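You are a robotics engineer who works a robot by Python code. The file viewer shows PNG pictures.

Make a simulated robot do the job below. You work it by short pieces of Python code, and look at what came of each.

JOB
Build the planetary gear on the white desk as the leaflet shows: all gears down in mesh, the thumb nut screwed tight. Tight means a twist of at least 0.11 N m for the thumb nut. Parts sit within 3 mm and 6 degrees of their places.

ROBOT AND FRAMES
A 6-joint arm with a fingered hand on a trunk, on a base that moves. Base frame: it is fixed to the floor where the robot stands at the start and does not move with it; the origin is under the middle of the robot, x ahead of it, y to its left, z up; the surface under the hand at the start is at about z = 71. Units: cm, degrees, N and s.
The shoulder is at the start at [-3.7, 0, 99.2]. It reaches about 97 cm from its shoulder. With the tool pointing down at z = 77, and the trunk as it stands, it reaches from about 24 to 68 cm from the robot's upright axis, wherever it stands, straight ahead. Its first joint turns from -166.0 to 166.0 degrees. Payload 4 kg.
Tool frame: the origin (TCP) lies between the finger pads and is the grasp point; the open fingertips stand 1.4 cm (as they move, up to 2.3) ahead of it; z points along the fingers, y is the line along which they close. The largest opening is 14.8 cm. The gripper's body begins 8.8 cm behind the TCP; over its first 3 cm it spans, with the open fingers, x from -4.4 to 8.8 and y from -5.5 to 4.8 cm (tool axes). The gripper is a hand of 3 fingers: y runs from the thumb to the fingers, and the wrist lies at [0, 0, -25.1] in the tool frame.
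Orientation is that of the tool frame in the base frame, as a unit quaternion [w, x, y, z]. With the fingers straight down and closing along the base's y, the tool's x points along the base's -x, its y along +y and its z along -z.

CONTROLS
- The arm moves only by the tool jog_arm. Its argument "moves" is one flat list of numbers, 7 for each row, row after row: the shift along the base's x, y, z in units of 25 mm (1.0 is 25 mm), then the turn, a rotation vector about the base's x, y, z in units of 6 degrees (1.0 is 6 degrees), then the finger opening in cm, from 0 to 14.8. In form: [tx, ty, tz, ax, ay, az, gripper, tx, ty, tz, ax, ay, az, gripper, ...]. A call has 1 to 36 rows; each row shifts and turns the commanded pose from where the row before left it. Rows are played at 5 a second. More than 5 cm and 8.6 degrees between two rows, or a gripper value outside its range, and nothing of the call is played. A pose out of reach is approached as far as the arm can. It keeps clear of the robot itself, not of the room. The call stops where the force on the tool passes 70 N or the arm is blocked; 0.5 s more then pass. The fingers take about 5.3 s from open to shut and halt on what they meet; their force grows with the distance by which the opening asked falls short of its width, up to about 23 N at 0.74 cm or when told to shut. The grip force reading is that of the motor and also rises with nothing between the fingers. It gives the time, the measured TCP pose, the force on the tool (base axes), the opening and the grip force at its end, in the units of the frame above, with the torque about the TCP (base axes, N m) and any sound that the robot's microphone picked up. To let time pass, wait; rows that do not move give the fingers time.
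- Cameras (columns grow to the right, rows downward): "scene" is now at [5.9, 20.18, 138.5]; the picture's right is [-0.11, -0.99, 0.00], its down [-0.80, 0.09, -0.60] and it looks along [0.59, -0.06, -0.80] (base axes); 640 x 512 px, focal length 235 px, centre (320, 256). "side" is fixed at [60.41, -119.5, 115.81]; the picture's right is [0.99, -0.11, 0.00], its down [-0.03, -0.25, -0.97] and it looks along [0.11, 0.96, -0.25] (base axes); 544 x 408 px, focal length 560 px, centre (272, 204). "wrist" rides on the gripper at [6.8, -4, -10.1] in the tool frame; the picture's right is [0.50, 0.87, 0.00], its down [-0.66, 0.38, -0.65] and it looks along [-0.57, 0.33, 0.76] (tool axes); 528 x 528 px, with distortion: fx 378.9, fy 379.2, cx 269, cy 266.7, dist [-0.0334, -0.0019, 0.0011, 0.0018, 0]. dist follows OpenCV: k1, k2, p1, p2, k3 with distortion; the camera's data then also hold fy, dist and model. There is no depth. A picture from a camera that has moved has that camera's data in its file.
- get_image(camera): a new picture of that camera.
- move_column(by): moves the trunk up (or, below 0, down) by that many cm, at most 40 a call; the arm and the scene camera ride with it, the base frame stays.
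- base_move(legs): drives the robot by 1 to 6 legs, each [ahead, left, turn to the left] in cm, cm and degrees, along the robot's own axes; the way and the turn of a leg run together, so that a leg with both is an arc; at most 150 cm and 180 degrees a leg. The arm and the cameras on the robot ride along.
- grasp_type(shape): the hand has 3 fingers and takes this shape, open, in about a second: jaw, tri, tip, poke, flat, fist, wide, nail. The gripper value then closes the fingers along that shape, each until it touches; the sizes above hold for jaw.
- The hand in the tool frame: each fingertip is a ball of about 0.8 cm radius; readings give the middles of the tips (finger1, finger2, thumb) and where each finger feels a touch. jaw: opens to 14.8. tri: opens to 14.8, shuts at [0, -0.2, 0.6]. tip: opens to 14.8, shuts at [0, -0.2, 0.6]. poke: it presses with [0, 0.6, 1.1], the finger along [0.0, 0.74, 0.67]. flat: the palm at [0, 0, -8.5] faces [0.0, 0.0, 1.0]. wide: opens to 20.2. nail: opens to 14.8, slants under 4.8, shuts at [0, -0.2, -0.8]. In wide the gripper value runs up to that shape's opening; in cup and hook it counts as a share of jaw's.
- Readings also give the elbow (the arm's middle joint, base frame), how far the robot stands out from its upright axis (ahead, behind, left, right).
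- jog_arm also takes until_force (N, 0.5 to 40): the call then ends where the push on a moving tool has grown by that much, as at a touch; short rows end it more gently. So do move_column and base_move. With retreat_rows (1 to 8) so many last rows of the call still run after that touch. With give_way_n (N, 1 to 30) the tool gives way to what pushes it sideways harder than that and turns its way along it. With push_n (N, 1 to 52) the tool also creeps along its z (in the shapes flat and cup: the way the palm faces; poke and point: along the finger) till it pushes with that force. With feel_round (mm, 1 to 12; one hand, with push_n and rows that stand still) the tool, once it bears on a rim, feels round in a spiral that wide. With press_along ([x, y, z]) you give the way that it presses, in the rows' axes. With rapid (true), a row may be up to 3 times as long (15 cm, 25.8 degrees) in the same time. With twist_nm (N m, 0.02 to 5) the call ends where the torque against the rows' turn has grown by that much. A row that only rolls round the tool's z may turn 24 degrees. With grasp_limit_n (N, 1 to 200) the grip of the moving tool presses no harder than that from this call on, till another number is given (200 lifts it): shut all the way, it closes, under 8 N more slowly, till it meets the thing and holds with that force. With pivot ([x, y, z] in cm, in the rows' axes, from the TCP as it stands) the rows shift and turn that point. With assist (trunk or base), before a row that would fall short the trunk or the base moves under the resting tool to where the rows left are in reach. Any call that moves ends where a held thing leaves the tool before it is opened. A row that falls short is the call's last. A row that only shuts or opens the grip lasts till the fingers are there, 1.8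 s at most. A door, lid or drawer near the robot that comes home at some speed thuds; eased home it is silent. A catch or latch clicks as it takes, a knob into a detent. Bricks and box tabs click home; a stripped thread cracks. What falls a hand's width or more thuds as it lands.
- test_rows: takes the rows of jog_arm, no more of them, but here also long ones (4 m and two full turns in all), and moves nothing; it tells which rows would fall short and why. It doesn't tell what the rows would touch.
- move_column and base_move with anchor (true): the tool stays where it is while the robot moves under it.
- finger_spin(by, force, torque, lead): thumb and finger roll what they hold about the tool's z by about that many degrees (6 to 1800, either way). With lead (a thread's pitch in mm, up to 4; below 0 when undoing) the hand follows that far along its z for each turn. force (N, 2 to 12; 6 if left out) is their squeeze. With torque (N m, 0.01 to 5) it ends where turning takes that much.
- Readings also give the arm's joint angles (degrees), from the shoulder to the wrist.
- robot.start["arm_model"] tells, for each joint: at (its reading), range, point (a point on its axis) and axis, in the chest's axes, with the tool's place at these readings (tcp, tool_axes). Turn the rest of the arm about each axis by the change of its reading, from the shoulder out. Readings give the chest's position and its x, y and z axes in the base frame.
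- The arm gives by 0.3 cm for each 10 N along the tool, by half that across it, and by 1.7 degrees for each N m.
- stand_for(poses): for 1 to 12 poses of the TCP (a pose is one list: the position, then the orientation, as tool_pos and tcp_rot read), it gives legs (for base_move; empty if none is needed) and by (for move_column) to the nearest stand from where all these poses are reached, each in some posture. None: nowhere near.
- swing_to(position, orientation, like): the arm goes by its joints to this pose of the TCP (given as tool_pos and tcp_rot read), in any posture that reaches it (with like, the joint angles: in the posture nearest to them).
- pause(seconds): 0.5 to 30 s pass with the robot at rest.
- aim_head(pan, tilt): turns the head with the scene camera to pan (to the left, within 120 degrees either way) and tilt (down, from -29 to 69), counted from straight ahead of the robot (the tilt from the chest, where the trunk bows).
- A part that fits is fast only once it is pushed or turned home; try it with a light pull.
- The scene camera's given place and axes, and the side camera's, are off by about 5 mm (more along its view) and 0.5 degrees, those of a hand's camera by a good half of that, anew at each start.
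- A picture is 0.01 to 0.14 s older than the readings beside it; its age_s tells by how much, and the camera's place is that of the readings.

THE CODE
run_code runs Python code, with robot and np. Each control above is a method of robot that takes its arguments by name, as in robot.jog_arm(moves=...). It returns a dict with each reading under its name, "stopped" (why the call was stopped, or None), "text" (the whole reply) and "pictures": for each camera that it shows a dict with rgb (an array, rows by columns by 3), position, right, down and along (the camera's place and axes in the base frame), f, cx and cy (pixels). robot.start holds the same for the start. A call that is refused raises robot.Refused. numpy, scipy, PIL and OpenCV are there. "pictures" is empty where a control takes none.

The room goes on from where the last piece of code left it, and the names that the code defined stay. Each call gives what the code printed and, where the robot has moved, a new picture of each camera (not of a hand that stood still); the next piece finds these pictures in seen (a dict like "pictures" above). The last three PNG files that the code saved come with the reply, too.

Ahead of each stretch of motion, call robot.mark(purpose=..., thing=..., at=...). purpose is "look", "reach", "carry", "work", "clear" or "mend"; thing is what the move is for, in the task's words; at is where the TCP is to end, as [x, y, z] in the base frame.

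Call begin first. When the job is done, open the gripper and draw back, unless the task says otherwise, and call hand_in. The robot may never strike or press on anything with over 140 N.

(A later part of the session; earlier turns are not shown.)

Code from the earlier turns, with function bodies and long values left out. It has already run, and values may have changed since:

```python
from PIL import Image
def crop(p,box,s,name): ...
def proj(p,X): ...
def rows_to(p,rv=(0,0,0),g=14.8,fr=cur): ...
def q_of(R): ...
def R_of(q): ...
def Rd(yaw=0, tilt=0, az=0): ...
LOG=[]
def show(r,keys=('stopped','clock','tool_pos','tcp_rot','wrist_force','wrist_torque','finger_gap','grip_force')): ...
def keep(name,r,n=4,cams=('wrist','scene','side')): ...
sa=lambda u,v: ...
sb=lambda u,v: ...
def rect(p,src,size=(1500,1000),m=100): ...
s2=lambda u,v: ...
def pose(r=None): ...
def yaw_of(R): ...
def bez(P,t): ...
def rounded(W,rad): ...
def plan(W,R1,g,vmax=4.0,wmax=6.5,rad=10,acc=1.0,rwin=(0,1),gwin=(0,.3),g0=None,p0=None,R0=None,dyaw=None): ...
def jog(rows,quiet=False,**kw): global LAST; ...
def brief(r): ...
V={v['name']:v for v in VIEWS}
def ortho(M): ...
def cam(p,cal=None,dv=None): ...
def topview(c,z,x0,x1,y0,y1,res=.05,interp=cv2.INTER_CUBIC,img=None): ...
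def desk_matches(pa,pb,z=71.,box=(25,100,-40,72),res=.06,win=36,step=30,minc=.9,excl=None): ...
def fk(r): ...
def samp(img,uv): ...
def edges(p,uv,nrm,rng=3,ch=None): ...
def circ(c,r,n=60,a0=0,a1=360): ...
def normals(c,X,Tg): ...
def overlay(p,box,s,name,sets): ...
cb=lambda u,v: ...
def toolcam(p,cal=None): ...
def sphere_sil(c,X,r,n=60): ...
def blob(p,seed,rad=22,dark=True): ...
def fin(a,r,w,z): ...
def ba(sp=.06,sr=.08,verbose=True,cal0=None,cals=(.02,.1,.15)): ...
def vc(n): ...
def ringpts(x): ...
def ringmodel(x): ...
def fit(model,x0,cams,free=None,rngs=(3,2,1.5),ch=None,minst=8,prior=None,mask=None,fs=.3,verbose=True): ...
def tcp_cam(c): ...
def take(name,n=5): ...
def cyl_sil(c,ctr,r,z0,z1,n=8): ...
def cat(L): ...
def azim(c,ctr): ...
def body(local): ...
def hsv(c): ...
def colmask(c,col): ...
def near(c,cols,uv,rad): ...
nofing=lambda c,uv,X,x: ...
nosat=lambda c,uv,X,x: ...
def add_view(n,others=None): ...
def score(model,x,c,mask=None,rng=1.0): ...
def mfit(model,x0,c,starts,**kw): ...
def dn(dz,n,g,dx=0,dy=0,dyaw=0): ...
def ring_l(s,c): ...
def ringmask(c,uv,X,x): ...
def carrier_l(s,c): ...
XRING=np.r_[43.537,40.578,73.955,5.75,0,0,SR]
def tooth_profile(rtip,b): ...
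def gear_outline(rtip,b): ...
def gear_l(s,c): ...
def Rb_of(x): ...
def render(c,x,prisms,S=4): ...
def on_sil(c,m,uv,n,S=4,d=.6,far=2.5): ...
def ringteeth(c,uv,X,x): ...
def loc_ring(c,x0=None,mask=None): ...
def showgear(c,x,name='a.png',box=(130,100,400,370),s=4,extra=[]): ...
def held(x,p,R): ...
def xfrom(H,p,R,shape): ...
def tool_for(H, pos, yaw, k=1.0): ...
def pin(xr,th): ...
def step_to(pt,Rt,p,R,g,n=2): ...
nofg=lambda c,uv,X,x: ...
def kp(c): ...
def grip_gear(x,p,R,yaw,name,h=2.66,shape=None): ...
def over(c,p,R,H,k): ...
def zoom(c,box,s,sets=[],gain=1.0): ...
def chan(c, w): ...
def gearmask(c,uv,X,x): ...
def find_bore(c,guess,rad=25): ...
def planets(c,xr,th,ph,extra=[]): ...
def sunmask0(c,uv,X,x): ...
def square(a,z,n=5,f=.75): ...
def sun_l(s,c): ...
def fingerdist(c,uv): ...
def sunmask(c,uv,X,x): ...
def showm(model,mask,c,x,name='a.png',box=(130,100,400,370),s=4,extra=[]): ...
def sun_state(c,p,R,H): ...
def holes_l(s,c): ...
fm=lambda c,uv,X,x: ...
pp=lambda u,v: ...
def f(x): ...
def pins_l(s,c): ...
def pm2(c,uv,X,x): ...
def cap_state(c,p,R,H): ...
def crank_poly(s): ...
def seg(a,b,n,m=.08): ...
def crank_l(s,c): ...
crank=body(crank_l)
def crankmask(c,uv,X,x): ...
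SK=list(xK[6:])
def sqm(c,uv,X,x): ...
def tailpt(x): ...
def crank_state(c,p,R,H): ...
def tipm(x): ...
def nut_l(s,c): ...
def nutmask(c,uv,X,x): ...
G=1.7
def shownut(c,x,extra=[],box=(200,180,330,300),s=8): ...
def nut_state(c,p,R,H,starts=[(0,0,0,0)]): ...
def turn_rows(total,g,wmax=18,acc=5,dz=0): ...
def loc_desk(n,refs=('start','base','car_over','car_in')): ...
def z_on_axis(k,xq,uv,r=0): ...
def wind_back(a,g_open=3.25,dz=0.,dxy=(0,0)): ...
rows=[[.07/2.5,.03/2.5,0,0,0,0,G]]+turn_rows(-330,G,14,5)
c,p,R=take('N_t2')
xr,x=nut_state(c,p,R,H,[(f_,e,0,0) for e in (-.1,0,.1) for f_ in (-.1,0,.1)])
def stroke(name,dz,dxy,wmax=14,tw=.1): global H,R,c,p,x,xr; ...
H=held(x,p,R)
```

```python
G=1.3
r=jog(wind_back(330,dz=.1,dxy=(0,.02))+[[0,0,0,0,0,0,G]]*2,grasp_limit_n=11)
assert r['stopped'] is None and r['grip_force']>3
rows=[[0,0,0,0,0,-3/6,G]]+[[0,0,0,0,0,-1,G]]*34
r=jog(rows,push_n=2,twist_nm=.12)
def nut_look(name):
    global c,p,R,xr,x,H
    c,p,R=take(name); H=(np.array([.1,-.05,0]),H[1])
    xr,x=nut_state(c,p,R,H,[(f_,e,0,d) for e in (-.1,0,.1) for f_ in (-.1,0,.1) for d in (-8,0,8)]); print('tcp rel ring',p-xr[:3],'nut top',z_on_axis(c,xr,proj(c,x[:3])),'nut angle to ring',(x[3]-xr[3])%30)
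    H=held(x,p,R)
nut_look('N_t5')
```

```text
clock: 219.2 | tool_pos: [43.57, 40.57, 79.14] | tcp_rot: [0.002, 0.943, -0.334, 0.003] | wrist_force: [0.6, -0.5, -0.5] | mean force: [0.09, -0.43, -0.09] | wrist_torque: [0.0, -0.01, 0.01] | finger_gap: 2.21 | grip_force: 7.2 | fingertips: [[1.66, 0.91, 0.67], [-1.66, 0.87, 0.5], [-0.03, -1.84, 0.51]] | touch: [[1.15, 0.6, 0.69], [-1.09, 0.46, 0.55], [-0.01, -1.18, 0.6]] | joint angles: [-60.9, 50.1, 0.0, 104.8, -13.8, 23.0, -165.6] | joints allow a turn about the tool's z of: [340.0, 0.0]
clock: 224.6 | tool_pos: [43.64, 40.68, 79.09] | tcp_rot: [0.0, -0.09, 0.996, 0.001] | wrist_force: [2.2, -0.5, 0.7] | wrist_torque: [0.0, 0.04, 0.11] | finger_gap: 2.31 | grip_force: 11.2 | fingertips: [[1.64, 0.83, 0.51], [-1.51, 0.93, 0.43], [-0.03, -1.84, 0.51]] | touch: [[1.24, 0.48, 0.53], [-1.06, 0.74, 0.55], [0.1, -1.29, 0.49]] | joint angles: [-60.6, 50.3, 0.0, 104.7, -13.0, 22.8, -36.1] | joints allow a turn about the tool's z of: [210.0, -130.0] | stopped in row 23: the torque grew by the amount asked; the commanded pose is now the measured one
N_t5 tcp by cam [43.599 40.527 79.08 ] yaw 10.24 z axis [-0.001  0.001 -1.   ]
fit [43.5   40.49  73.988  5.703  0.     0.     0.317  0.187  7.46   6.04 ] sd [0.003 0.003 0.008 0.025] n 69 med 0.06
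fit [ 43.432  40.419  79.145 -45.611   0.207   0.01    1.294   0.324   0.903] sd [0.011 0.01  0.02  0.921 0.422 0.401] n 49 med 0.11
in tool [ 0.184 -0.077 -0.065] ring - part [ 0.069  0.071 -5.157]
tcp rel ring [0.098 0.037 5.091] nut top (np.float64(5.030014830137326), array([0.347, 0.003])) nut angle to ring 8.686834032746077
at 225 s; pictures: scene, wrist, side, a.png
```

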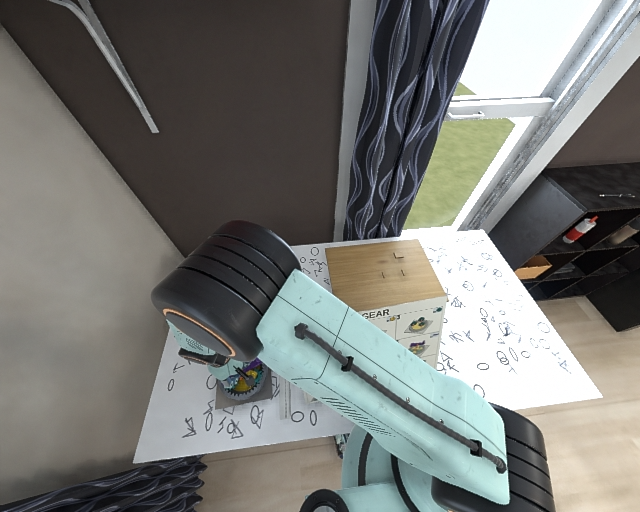

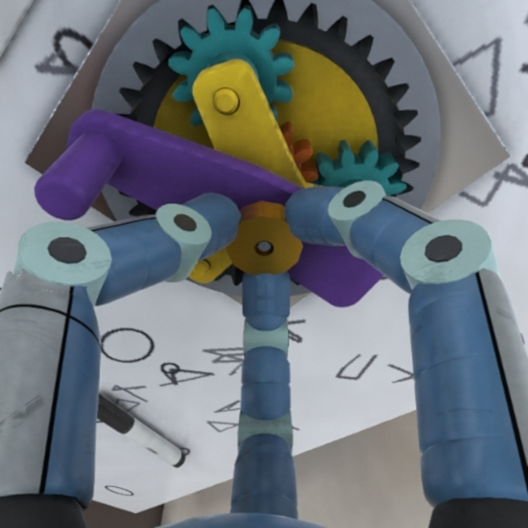

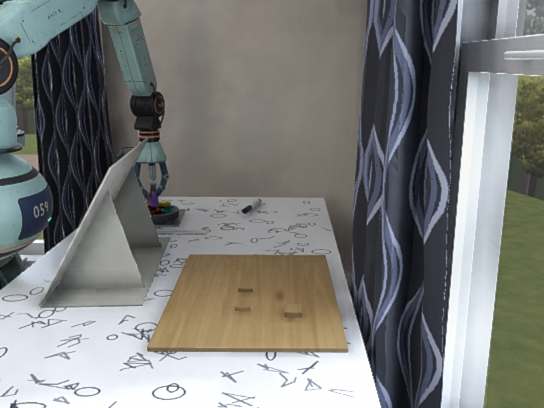

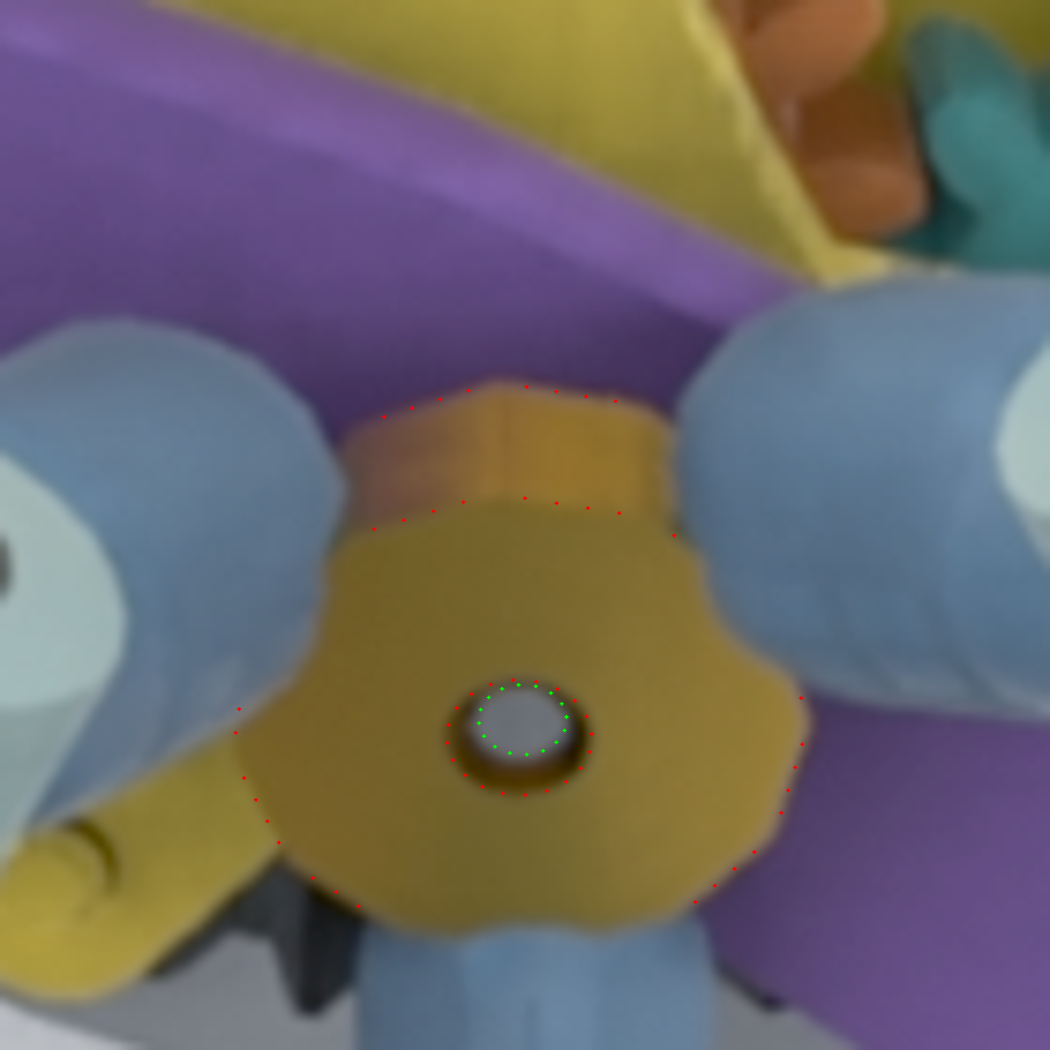

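```python
r=jog([[0,0,0,0,0,-2/6,G]]*9,twist_nm=.07,grasp_limit_n=14)
nut_look('N_t6')
```

```text
clock: 226.8 | tool_pos: [43.68, 40.64, 79.08] | tcp_rot: [-0.002, -0.02, 1.0, -0.001] | wrist_force: [1.5, -1.0, 0.3] | wrist_torque: [0.0, 0.02, 0.14] | finger_gap: 2.31 | grip_force: 14.3 | fingertips: [[1.64, 0.83, 0.51], [-1.49, 0.78, 0.47], [0.03, -1.7, 0.52]] | touch: [[1.24, 0.57, 0.46], [-0.87, 0.64, 0.53], [0.12, -1.2, 0.49]] | joint angles: [-60.5, 50.3, 0.0, 104.6, -12.9, 22.9, -28.1] | joints allow a turn about the tool's z of: [200.0, -140.0] | stopped in row 5: the torque grew by the amount asked; the commanded pose is now the measured one
N_t6 tcp by cam [43.686 40.548 78.977] yaw 2.29 z axis [-0. -0. -1.]
fit [43.563 40.556 73.893  5.765  0.     0.     0.317  0.187  7.46   6.04 ] sd [0.003 0.004 0.008 0.028] n 64 med 0.08
fit [ 43.483  40.502  79.04  -51.058   0.586   0.338   1.294   0.324   0.903] sd [0.012 0.008 0.019 0.86  0.435 0.369] n 46 med 0.08
in tool [ 0.205 -0.038 -0.062] ring - part [ 0.08   0.054 -5.147]
tcp rel ring [ 0.123 -0.008  5.084] nut top (np.float64(5.022259218853303), array([0.133, 0.001])) nut angle to ring 3.177402370216228
at 227 s; pictures: scene, wrist, side, a.png
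```

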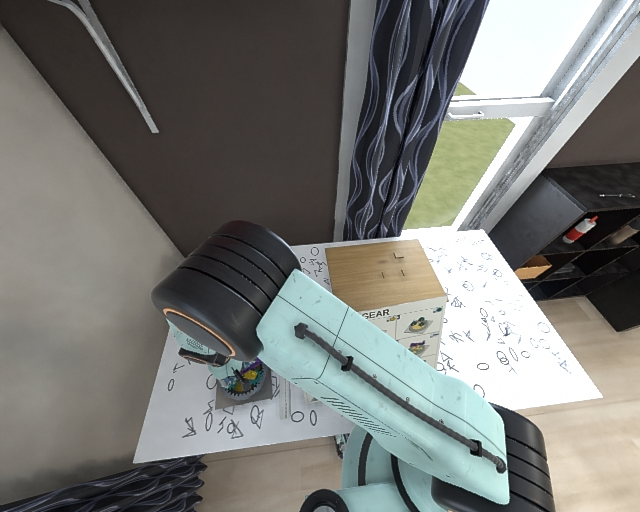

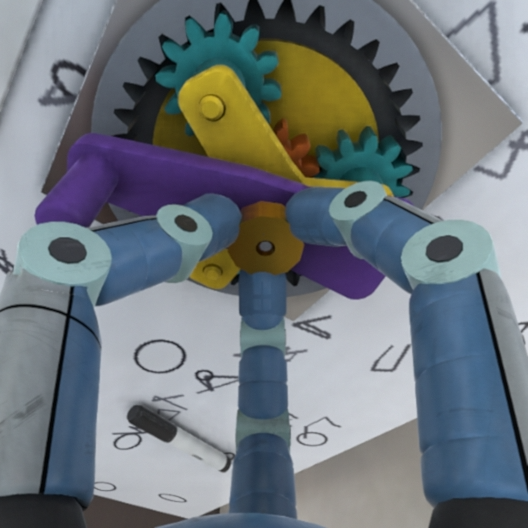

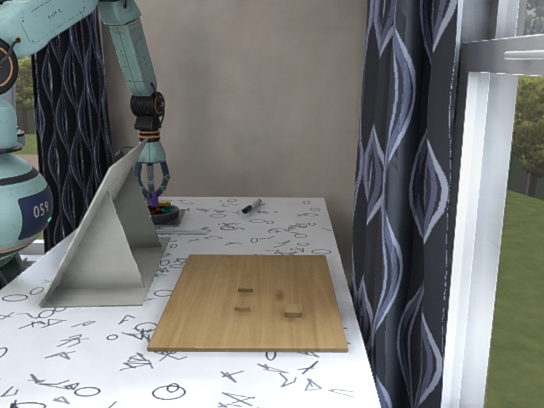

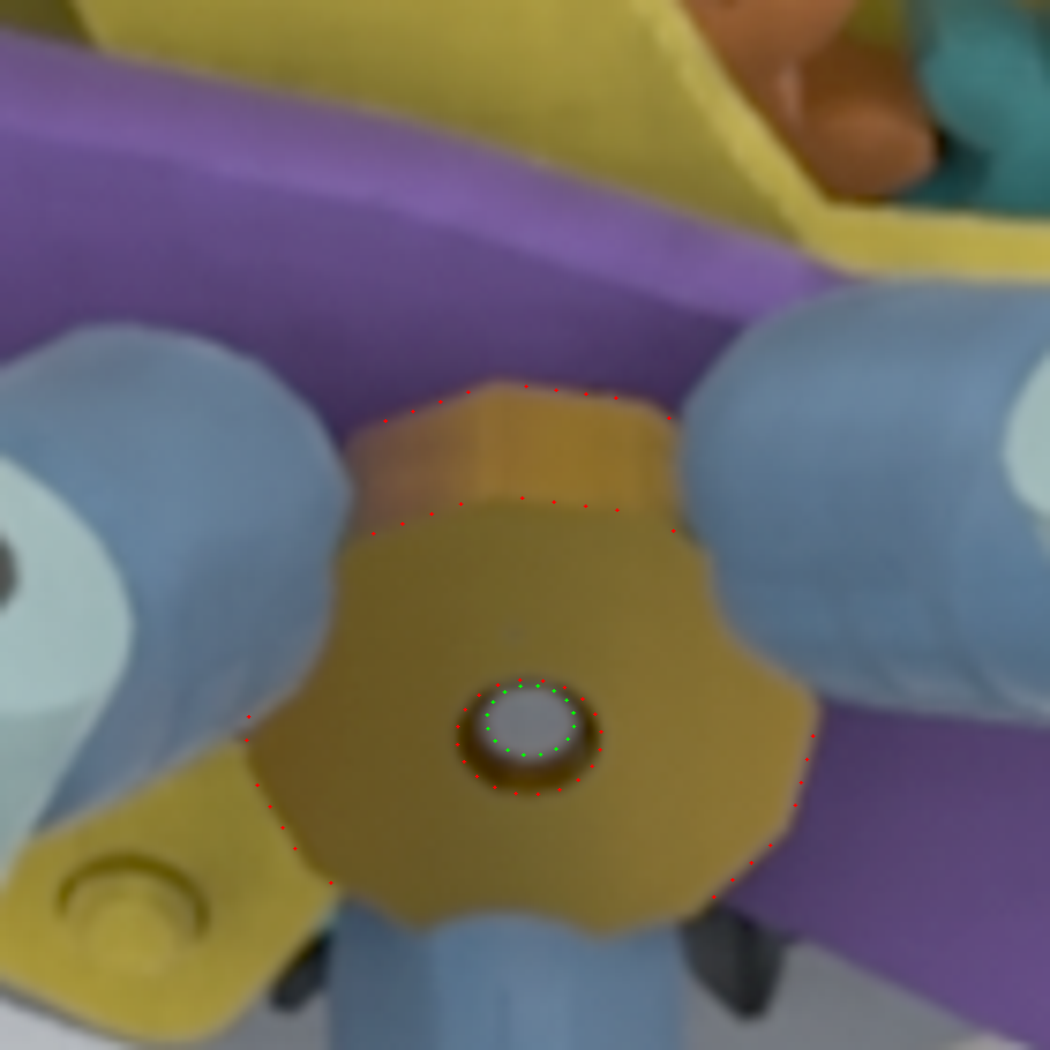

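```python
tz=[]
for i in range(3):
    q=robot.pause(seconds=.5); tz.append(q['wrist_torque'][2]); print(q['wrist_torque'],q['wrist_force'],q.get('sound'))
free=[l['wrist_torque'][2] for l in LOG[:-12]]; print(np.mean(tz),'free mean',np.mean(free),'sd',np.std(free))
print([l['text'].split('\n')[-1] for l in LOG if 'sound' in l['text'] or 'heard' in l['text']])
```

```text
[0.01, -0.01, 0.16] [1.4, -0.3, 0.0] None
[-0.03, 0.01, 0.13] [0.8, -1.8, 0.8] None
[0.01, -0.01, 0.16] [1.5, -1.1, 0.2] None
0.15000000000000002 free mean -1.8855689956269642e-19 sd 0.02053628813672964
[]
at 228 s; pictures: scene, wrist, side
```

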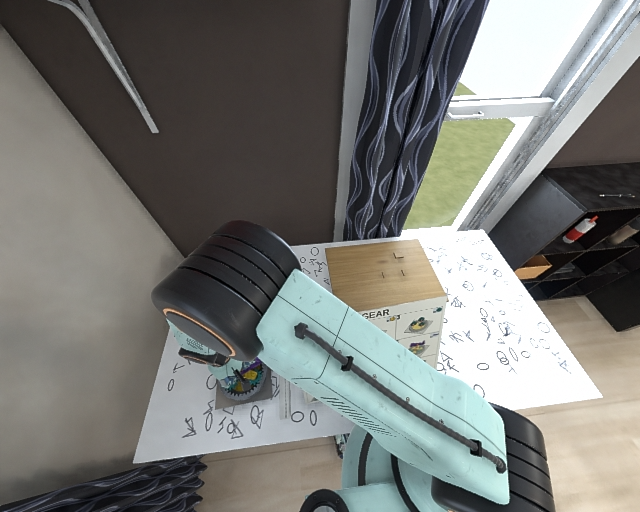

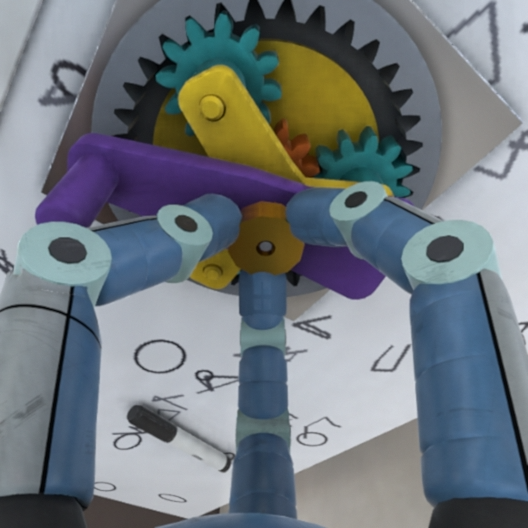

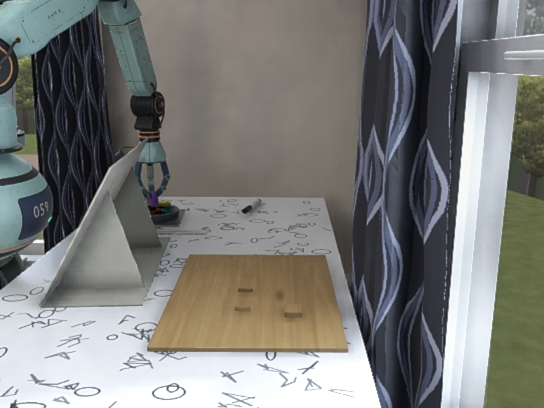

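```python
robot.mark(purpose='clear',thing='thumb nut',at=[38,40,96])
rows,Pn=plan([p+[0,0,9],(38,40,96)],Rd(0),14.8,vmax=2.5,acc=.6,rad=4,p0=p,R0=R,g0=3.15,gwin=(.25,.6))
r=jog(np.vstack([[0,0,0,0,0,0,3.15],rows,[0,0,0,0,0,0,14.8]]),grasp_limit_n=200)
c,p,R=take('end',8)
xr=loc_ring(c)
xk=mfit(crank,np.r_[xr[:3]+[0,0,3.63],-78,0,0,SK],c,[(0,0,0,d) for d in (-3,0,3)],free=[2,3],mask=lambda c,uv,X,x:crankmask(c,uv,X,x)&(np.arange(len(uv))>=28),rngs=(3,2,1.5)); print('crank',xk[:4]-np.r_[xr[:3],0])
PL,sets=planets(c,xr,-3.2,-5.5,['orange','purple'])
u,v=[int(t) for t in proj(c,xr[:3])]
Image.fromarray(zoom(c,(u-125,max(v-115,0),u+125,v+115),4.5,[],1.2)).save('a.png')
crop(V['end']['side'],(125,175,205,240),12,'b.png')
```

```text
clock: 232.1 | tool_pos: [37.96, 39.96, 96.05] | tcp_rot: [-0.002, 0.0, 1.0, -0.001] | wrist_force: [-0.5, -0.1, 0.0] | wrist_torque: [0.0, 0.02, 0.03] | finger_gap: 14.83 | grip_force: 0.0 | fingertips: [[7.13, 4.08, 0.65], [-7.06, 4.06, 0.6], [0.01, -8.14, 0.54]] | joint angles: [-67.7, 26.3, 0.0, 114.3, -8.4, 37.8, -23.9] | joints allow a turn about the tool's z of: [190.0, -150.0]
end tcp by cam [37.95  40.054 96.123] yaw -0.08 z axis [-0.003  0.    -1.   ]
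fit [43.646 40.681 73.944  5.69   0.     0.     0.317  0.187  7.46   6.04 ] sd [0.012 0.006 0.031 0.038] n 78 med 0.10
fit [ 43.646  40.681  77.558 -78.492   0.      0.      0.708   1.582   1.068   2.339  -5.585   0.861] sd [0.01 0.08] n 73 med 0.20
crank [  0.      0.      3.615 -78.492]
planet 0 r 4.32 th -3.16 phase -4.76  sun phase wanted 13.43 68
planet 1 r 4.24 th -4.21 phase -3.77  sun phase wanted 10.36 88
planet 2 r 4.21 th -2.94 phase -6.08  sun phase wanted 15.20 140
at 232 s; pictures: scene, wrist, side, a.png, b.png
```

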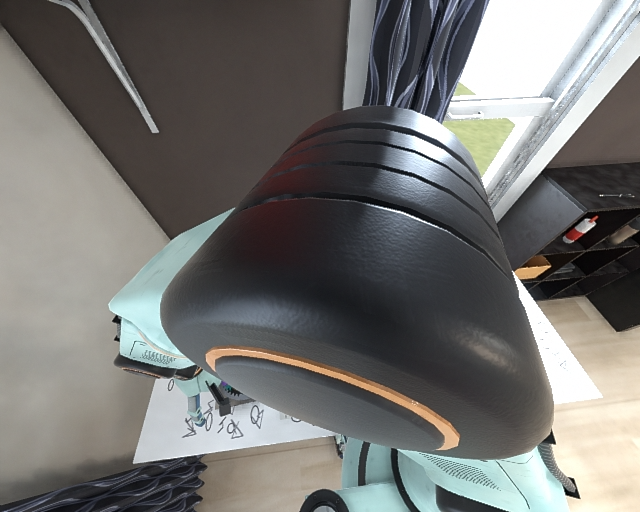

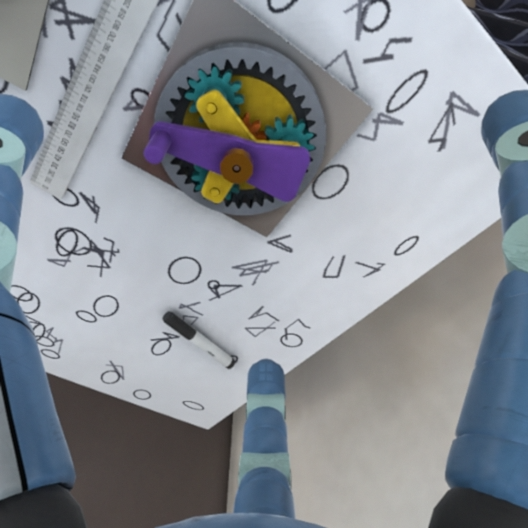

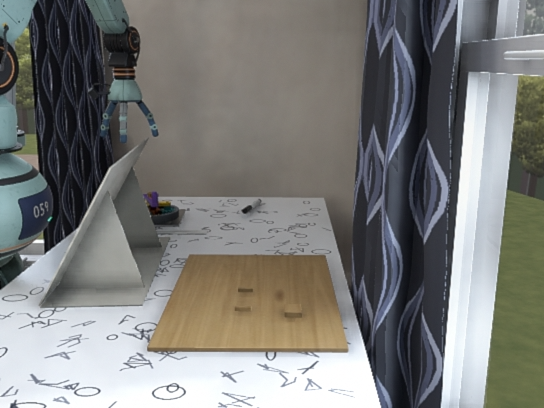

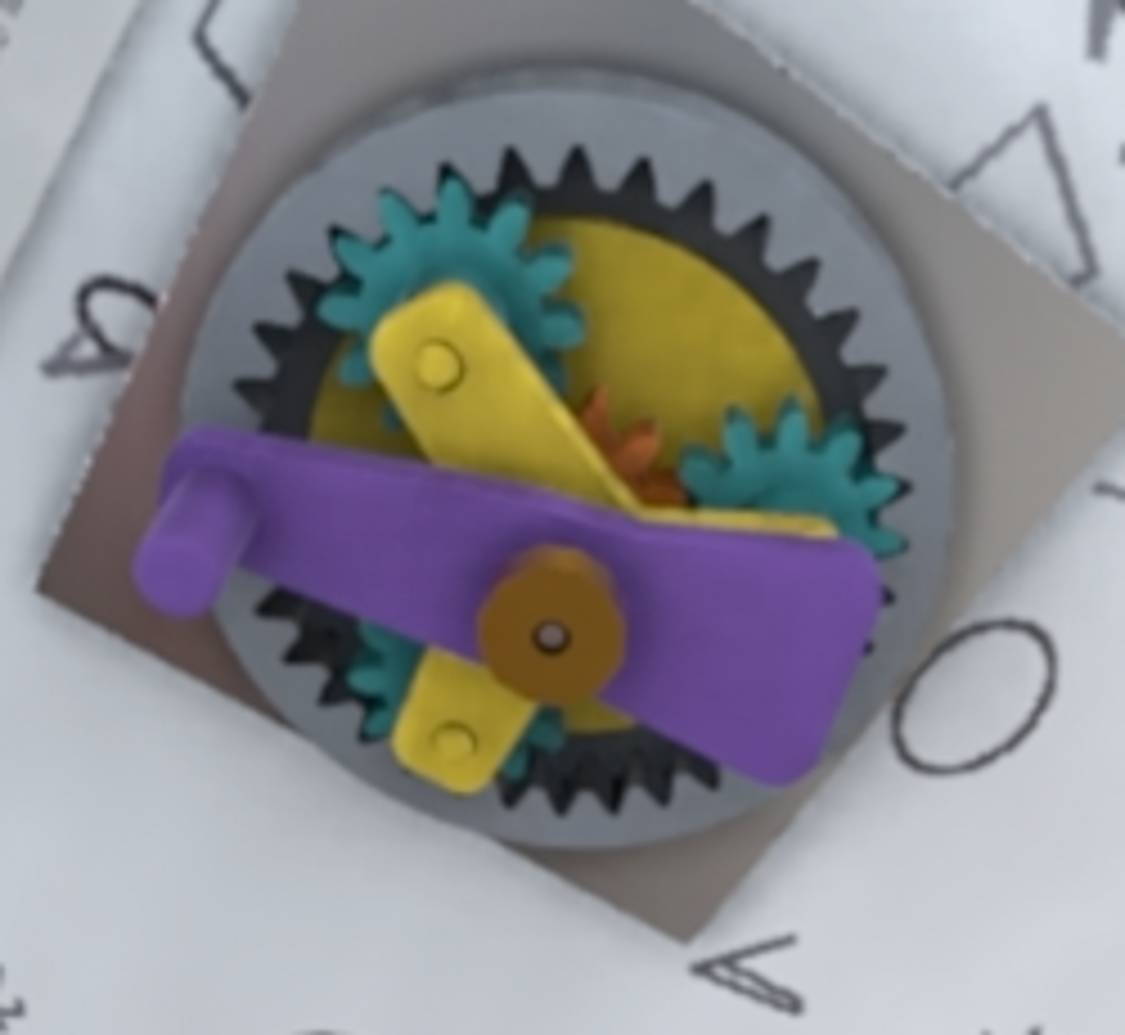

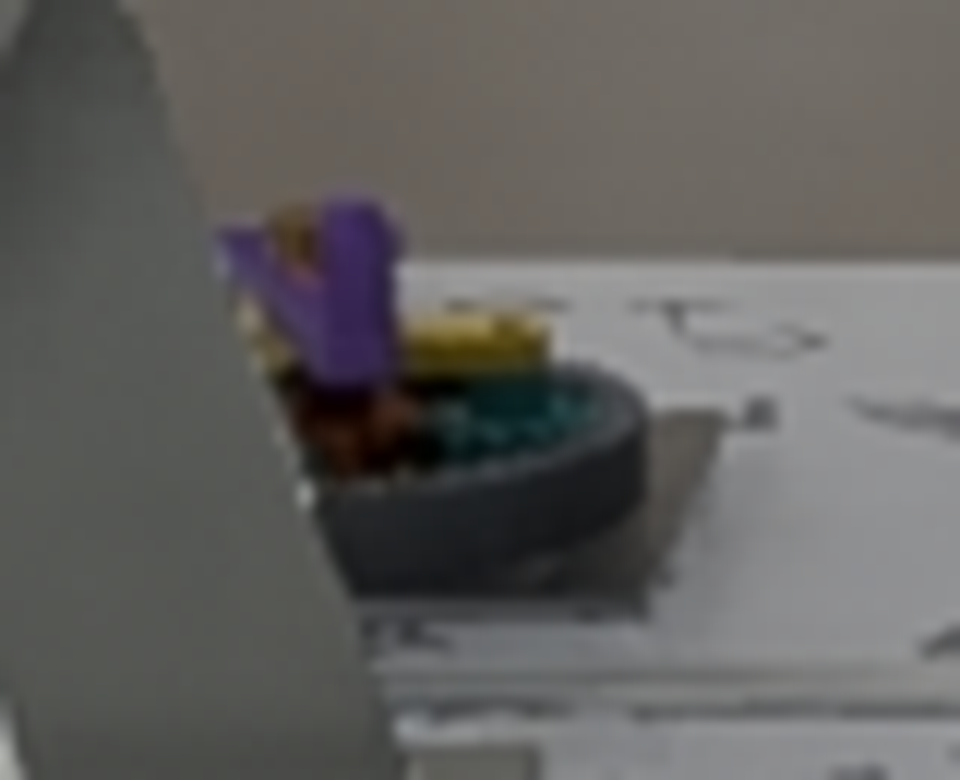

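Request:
hand_in()

```text
Handed in.
```

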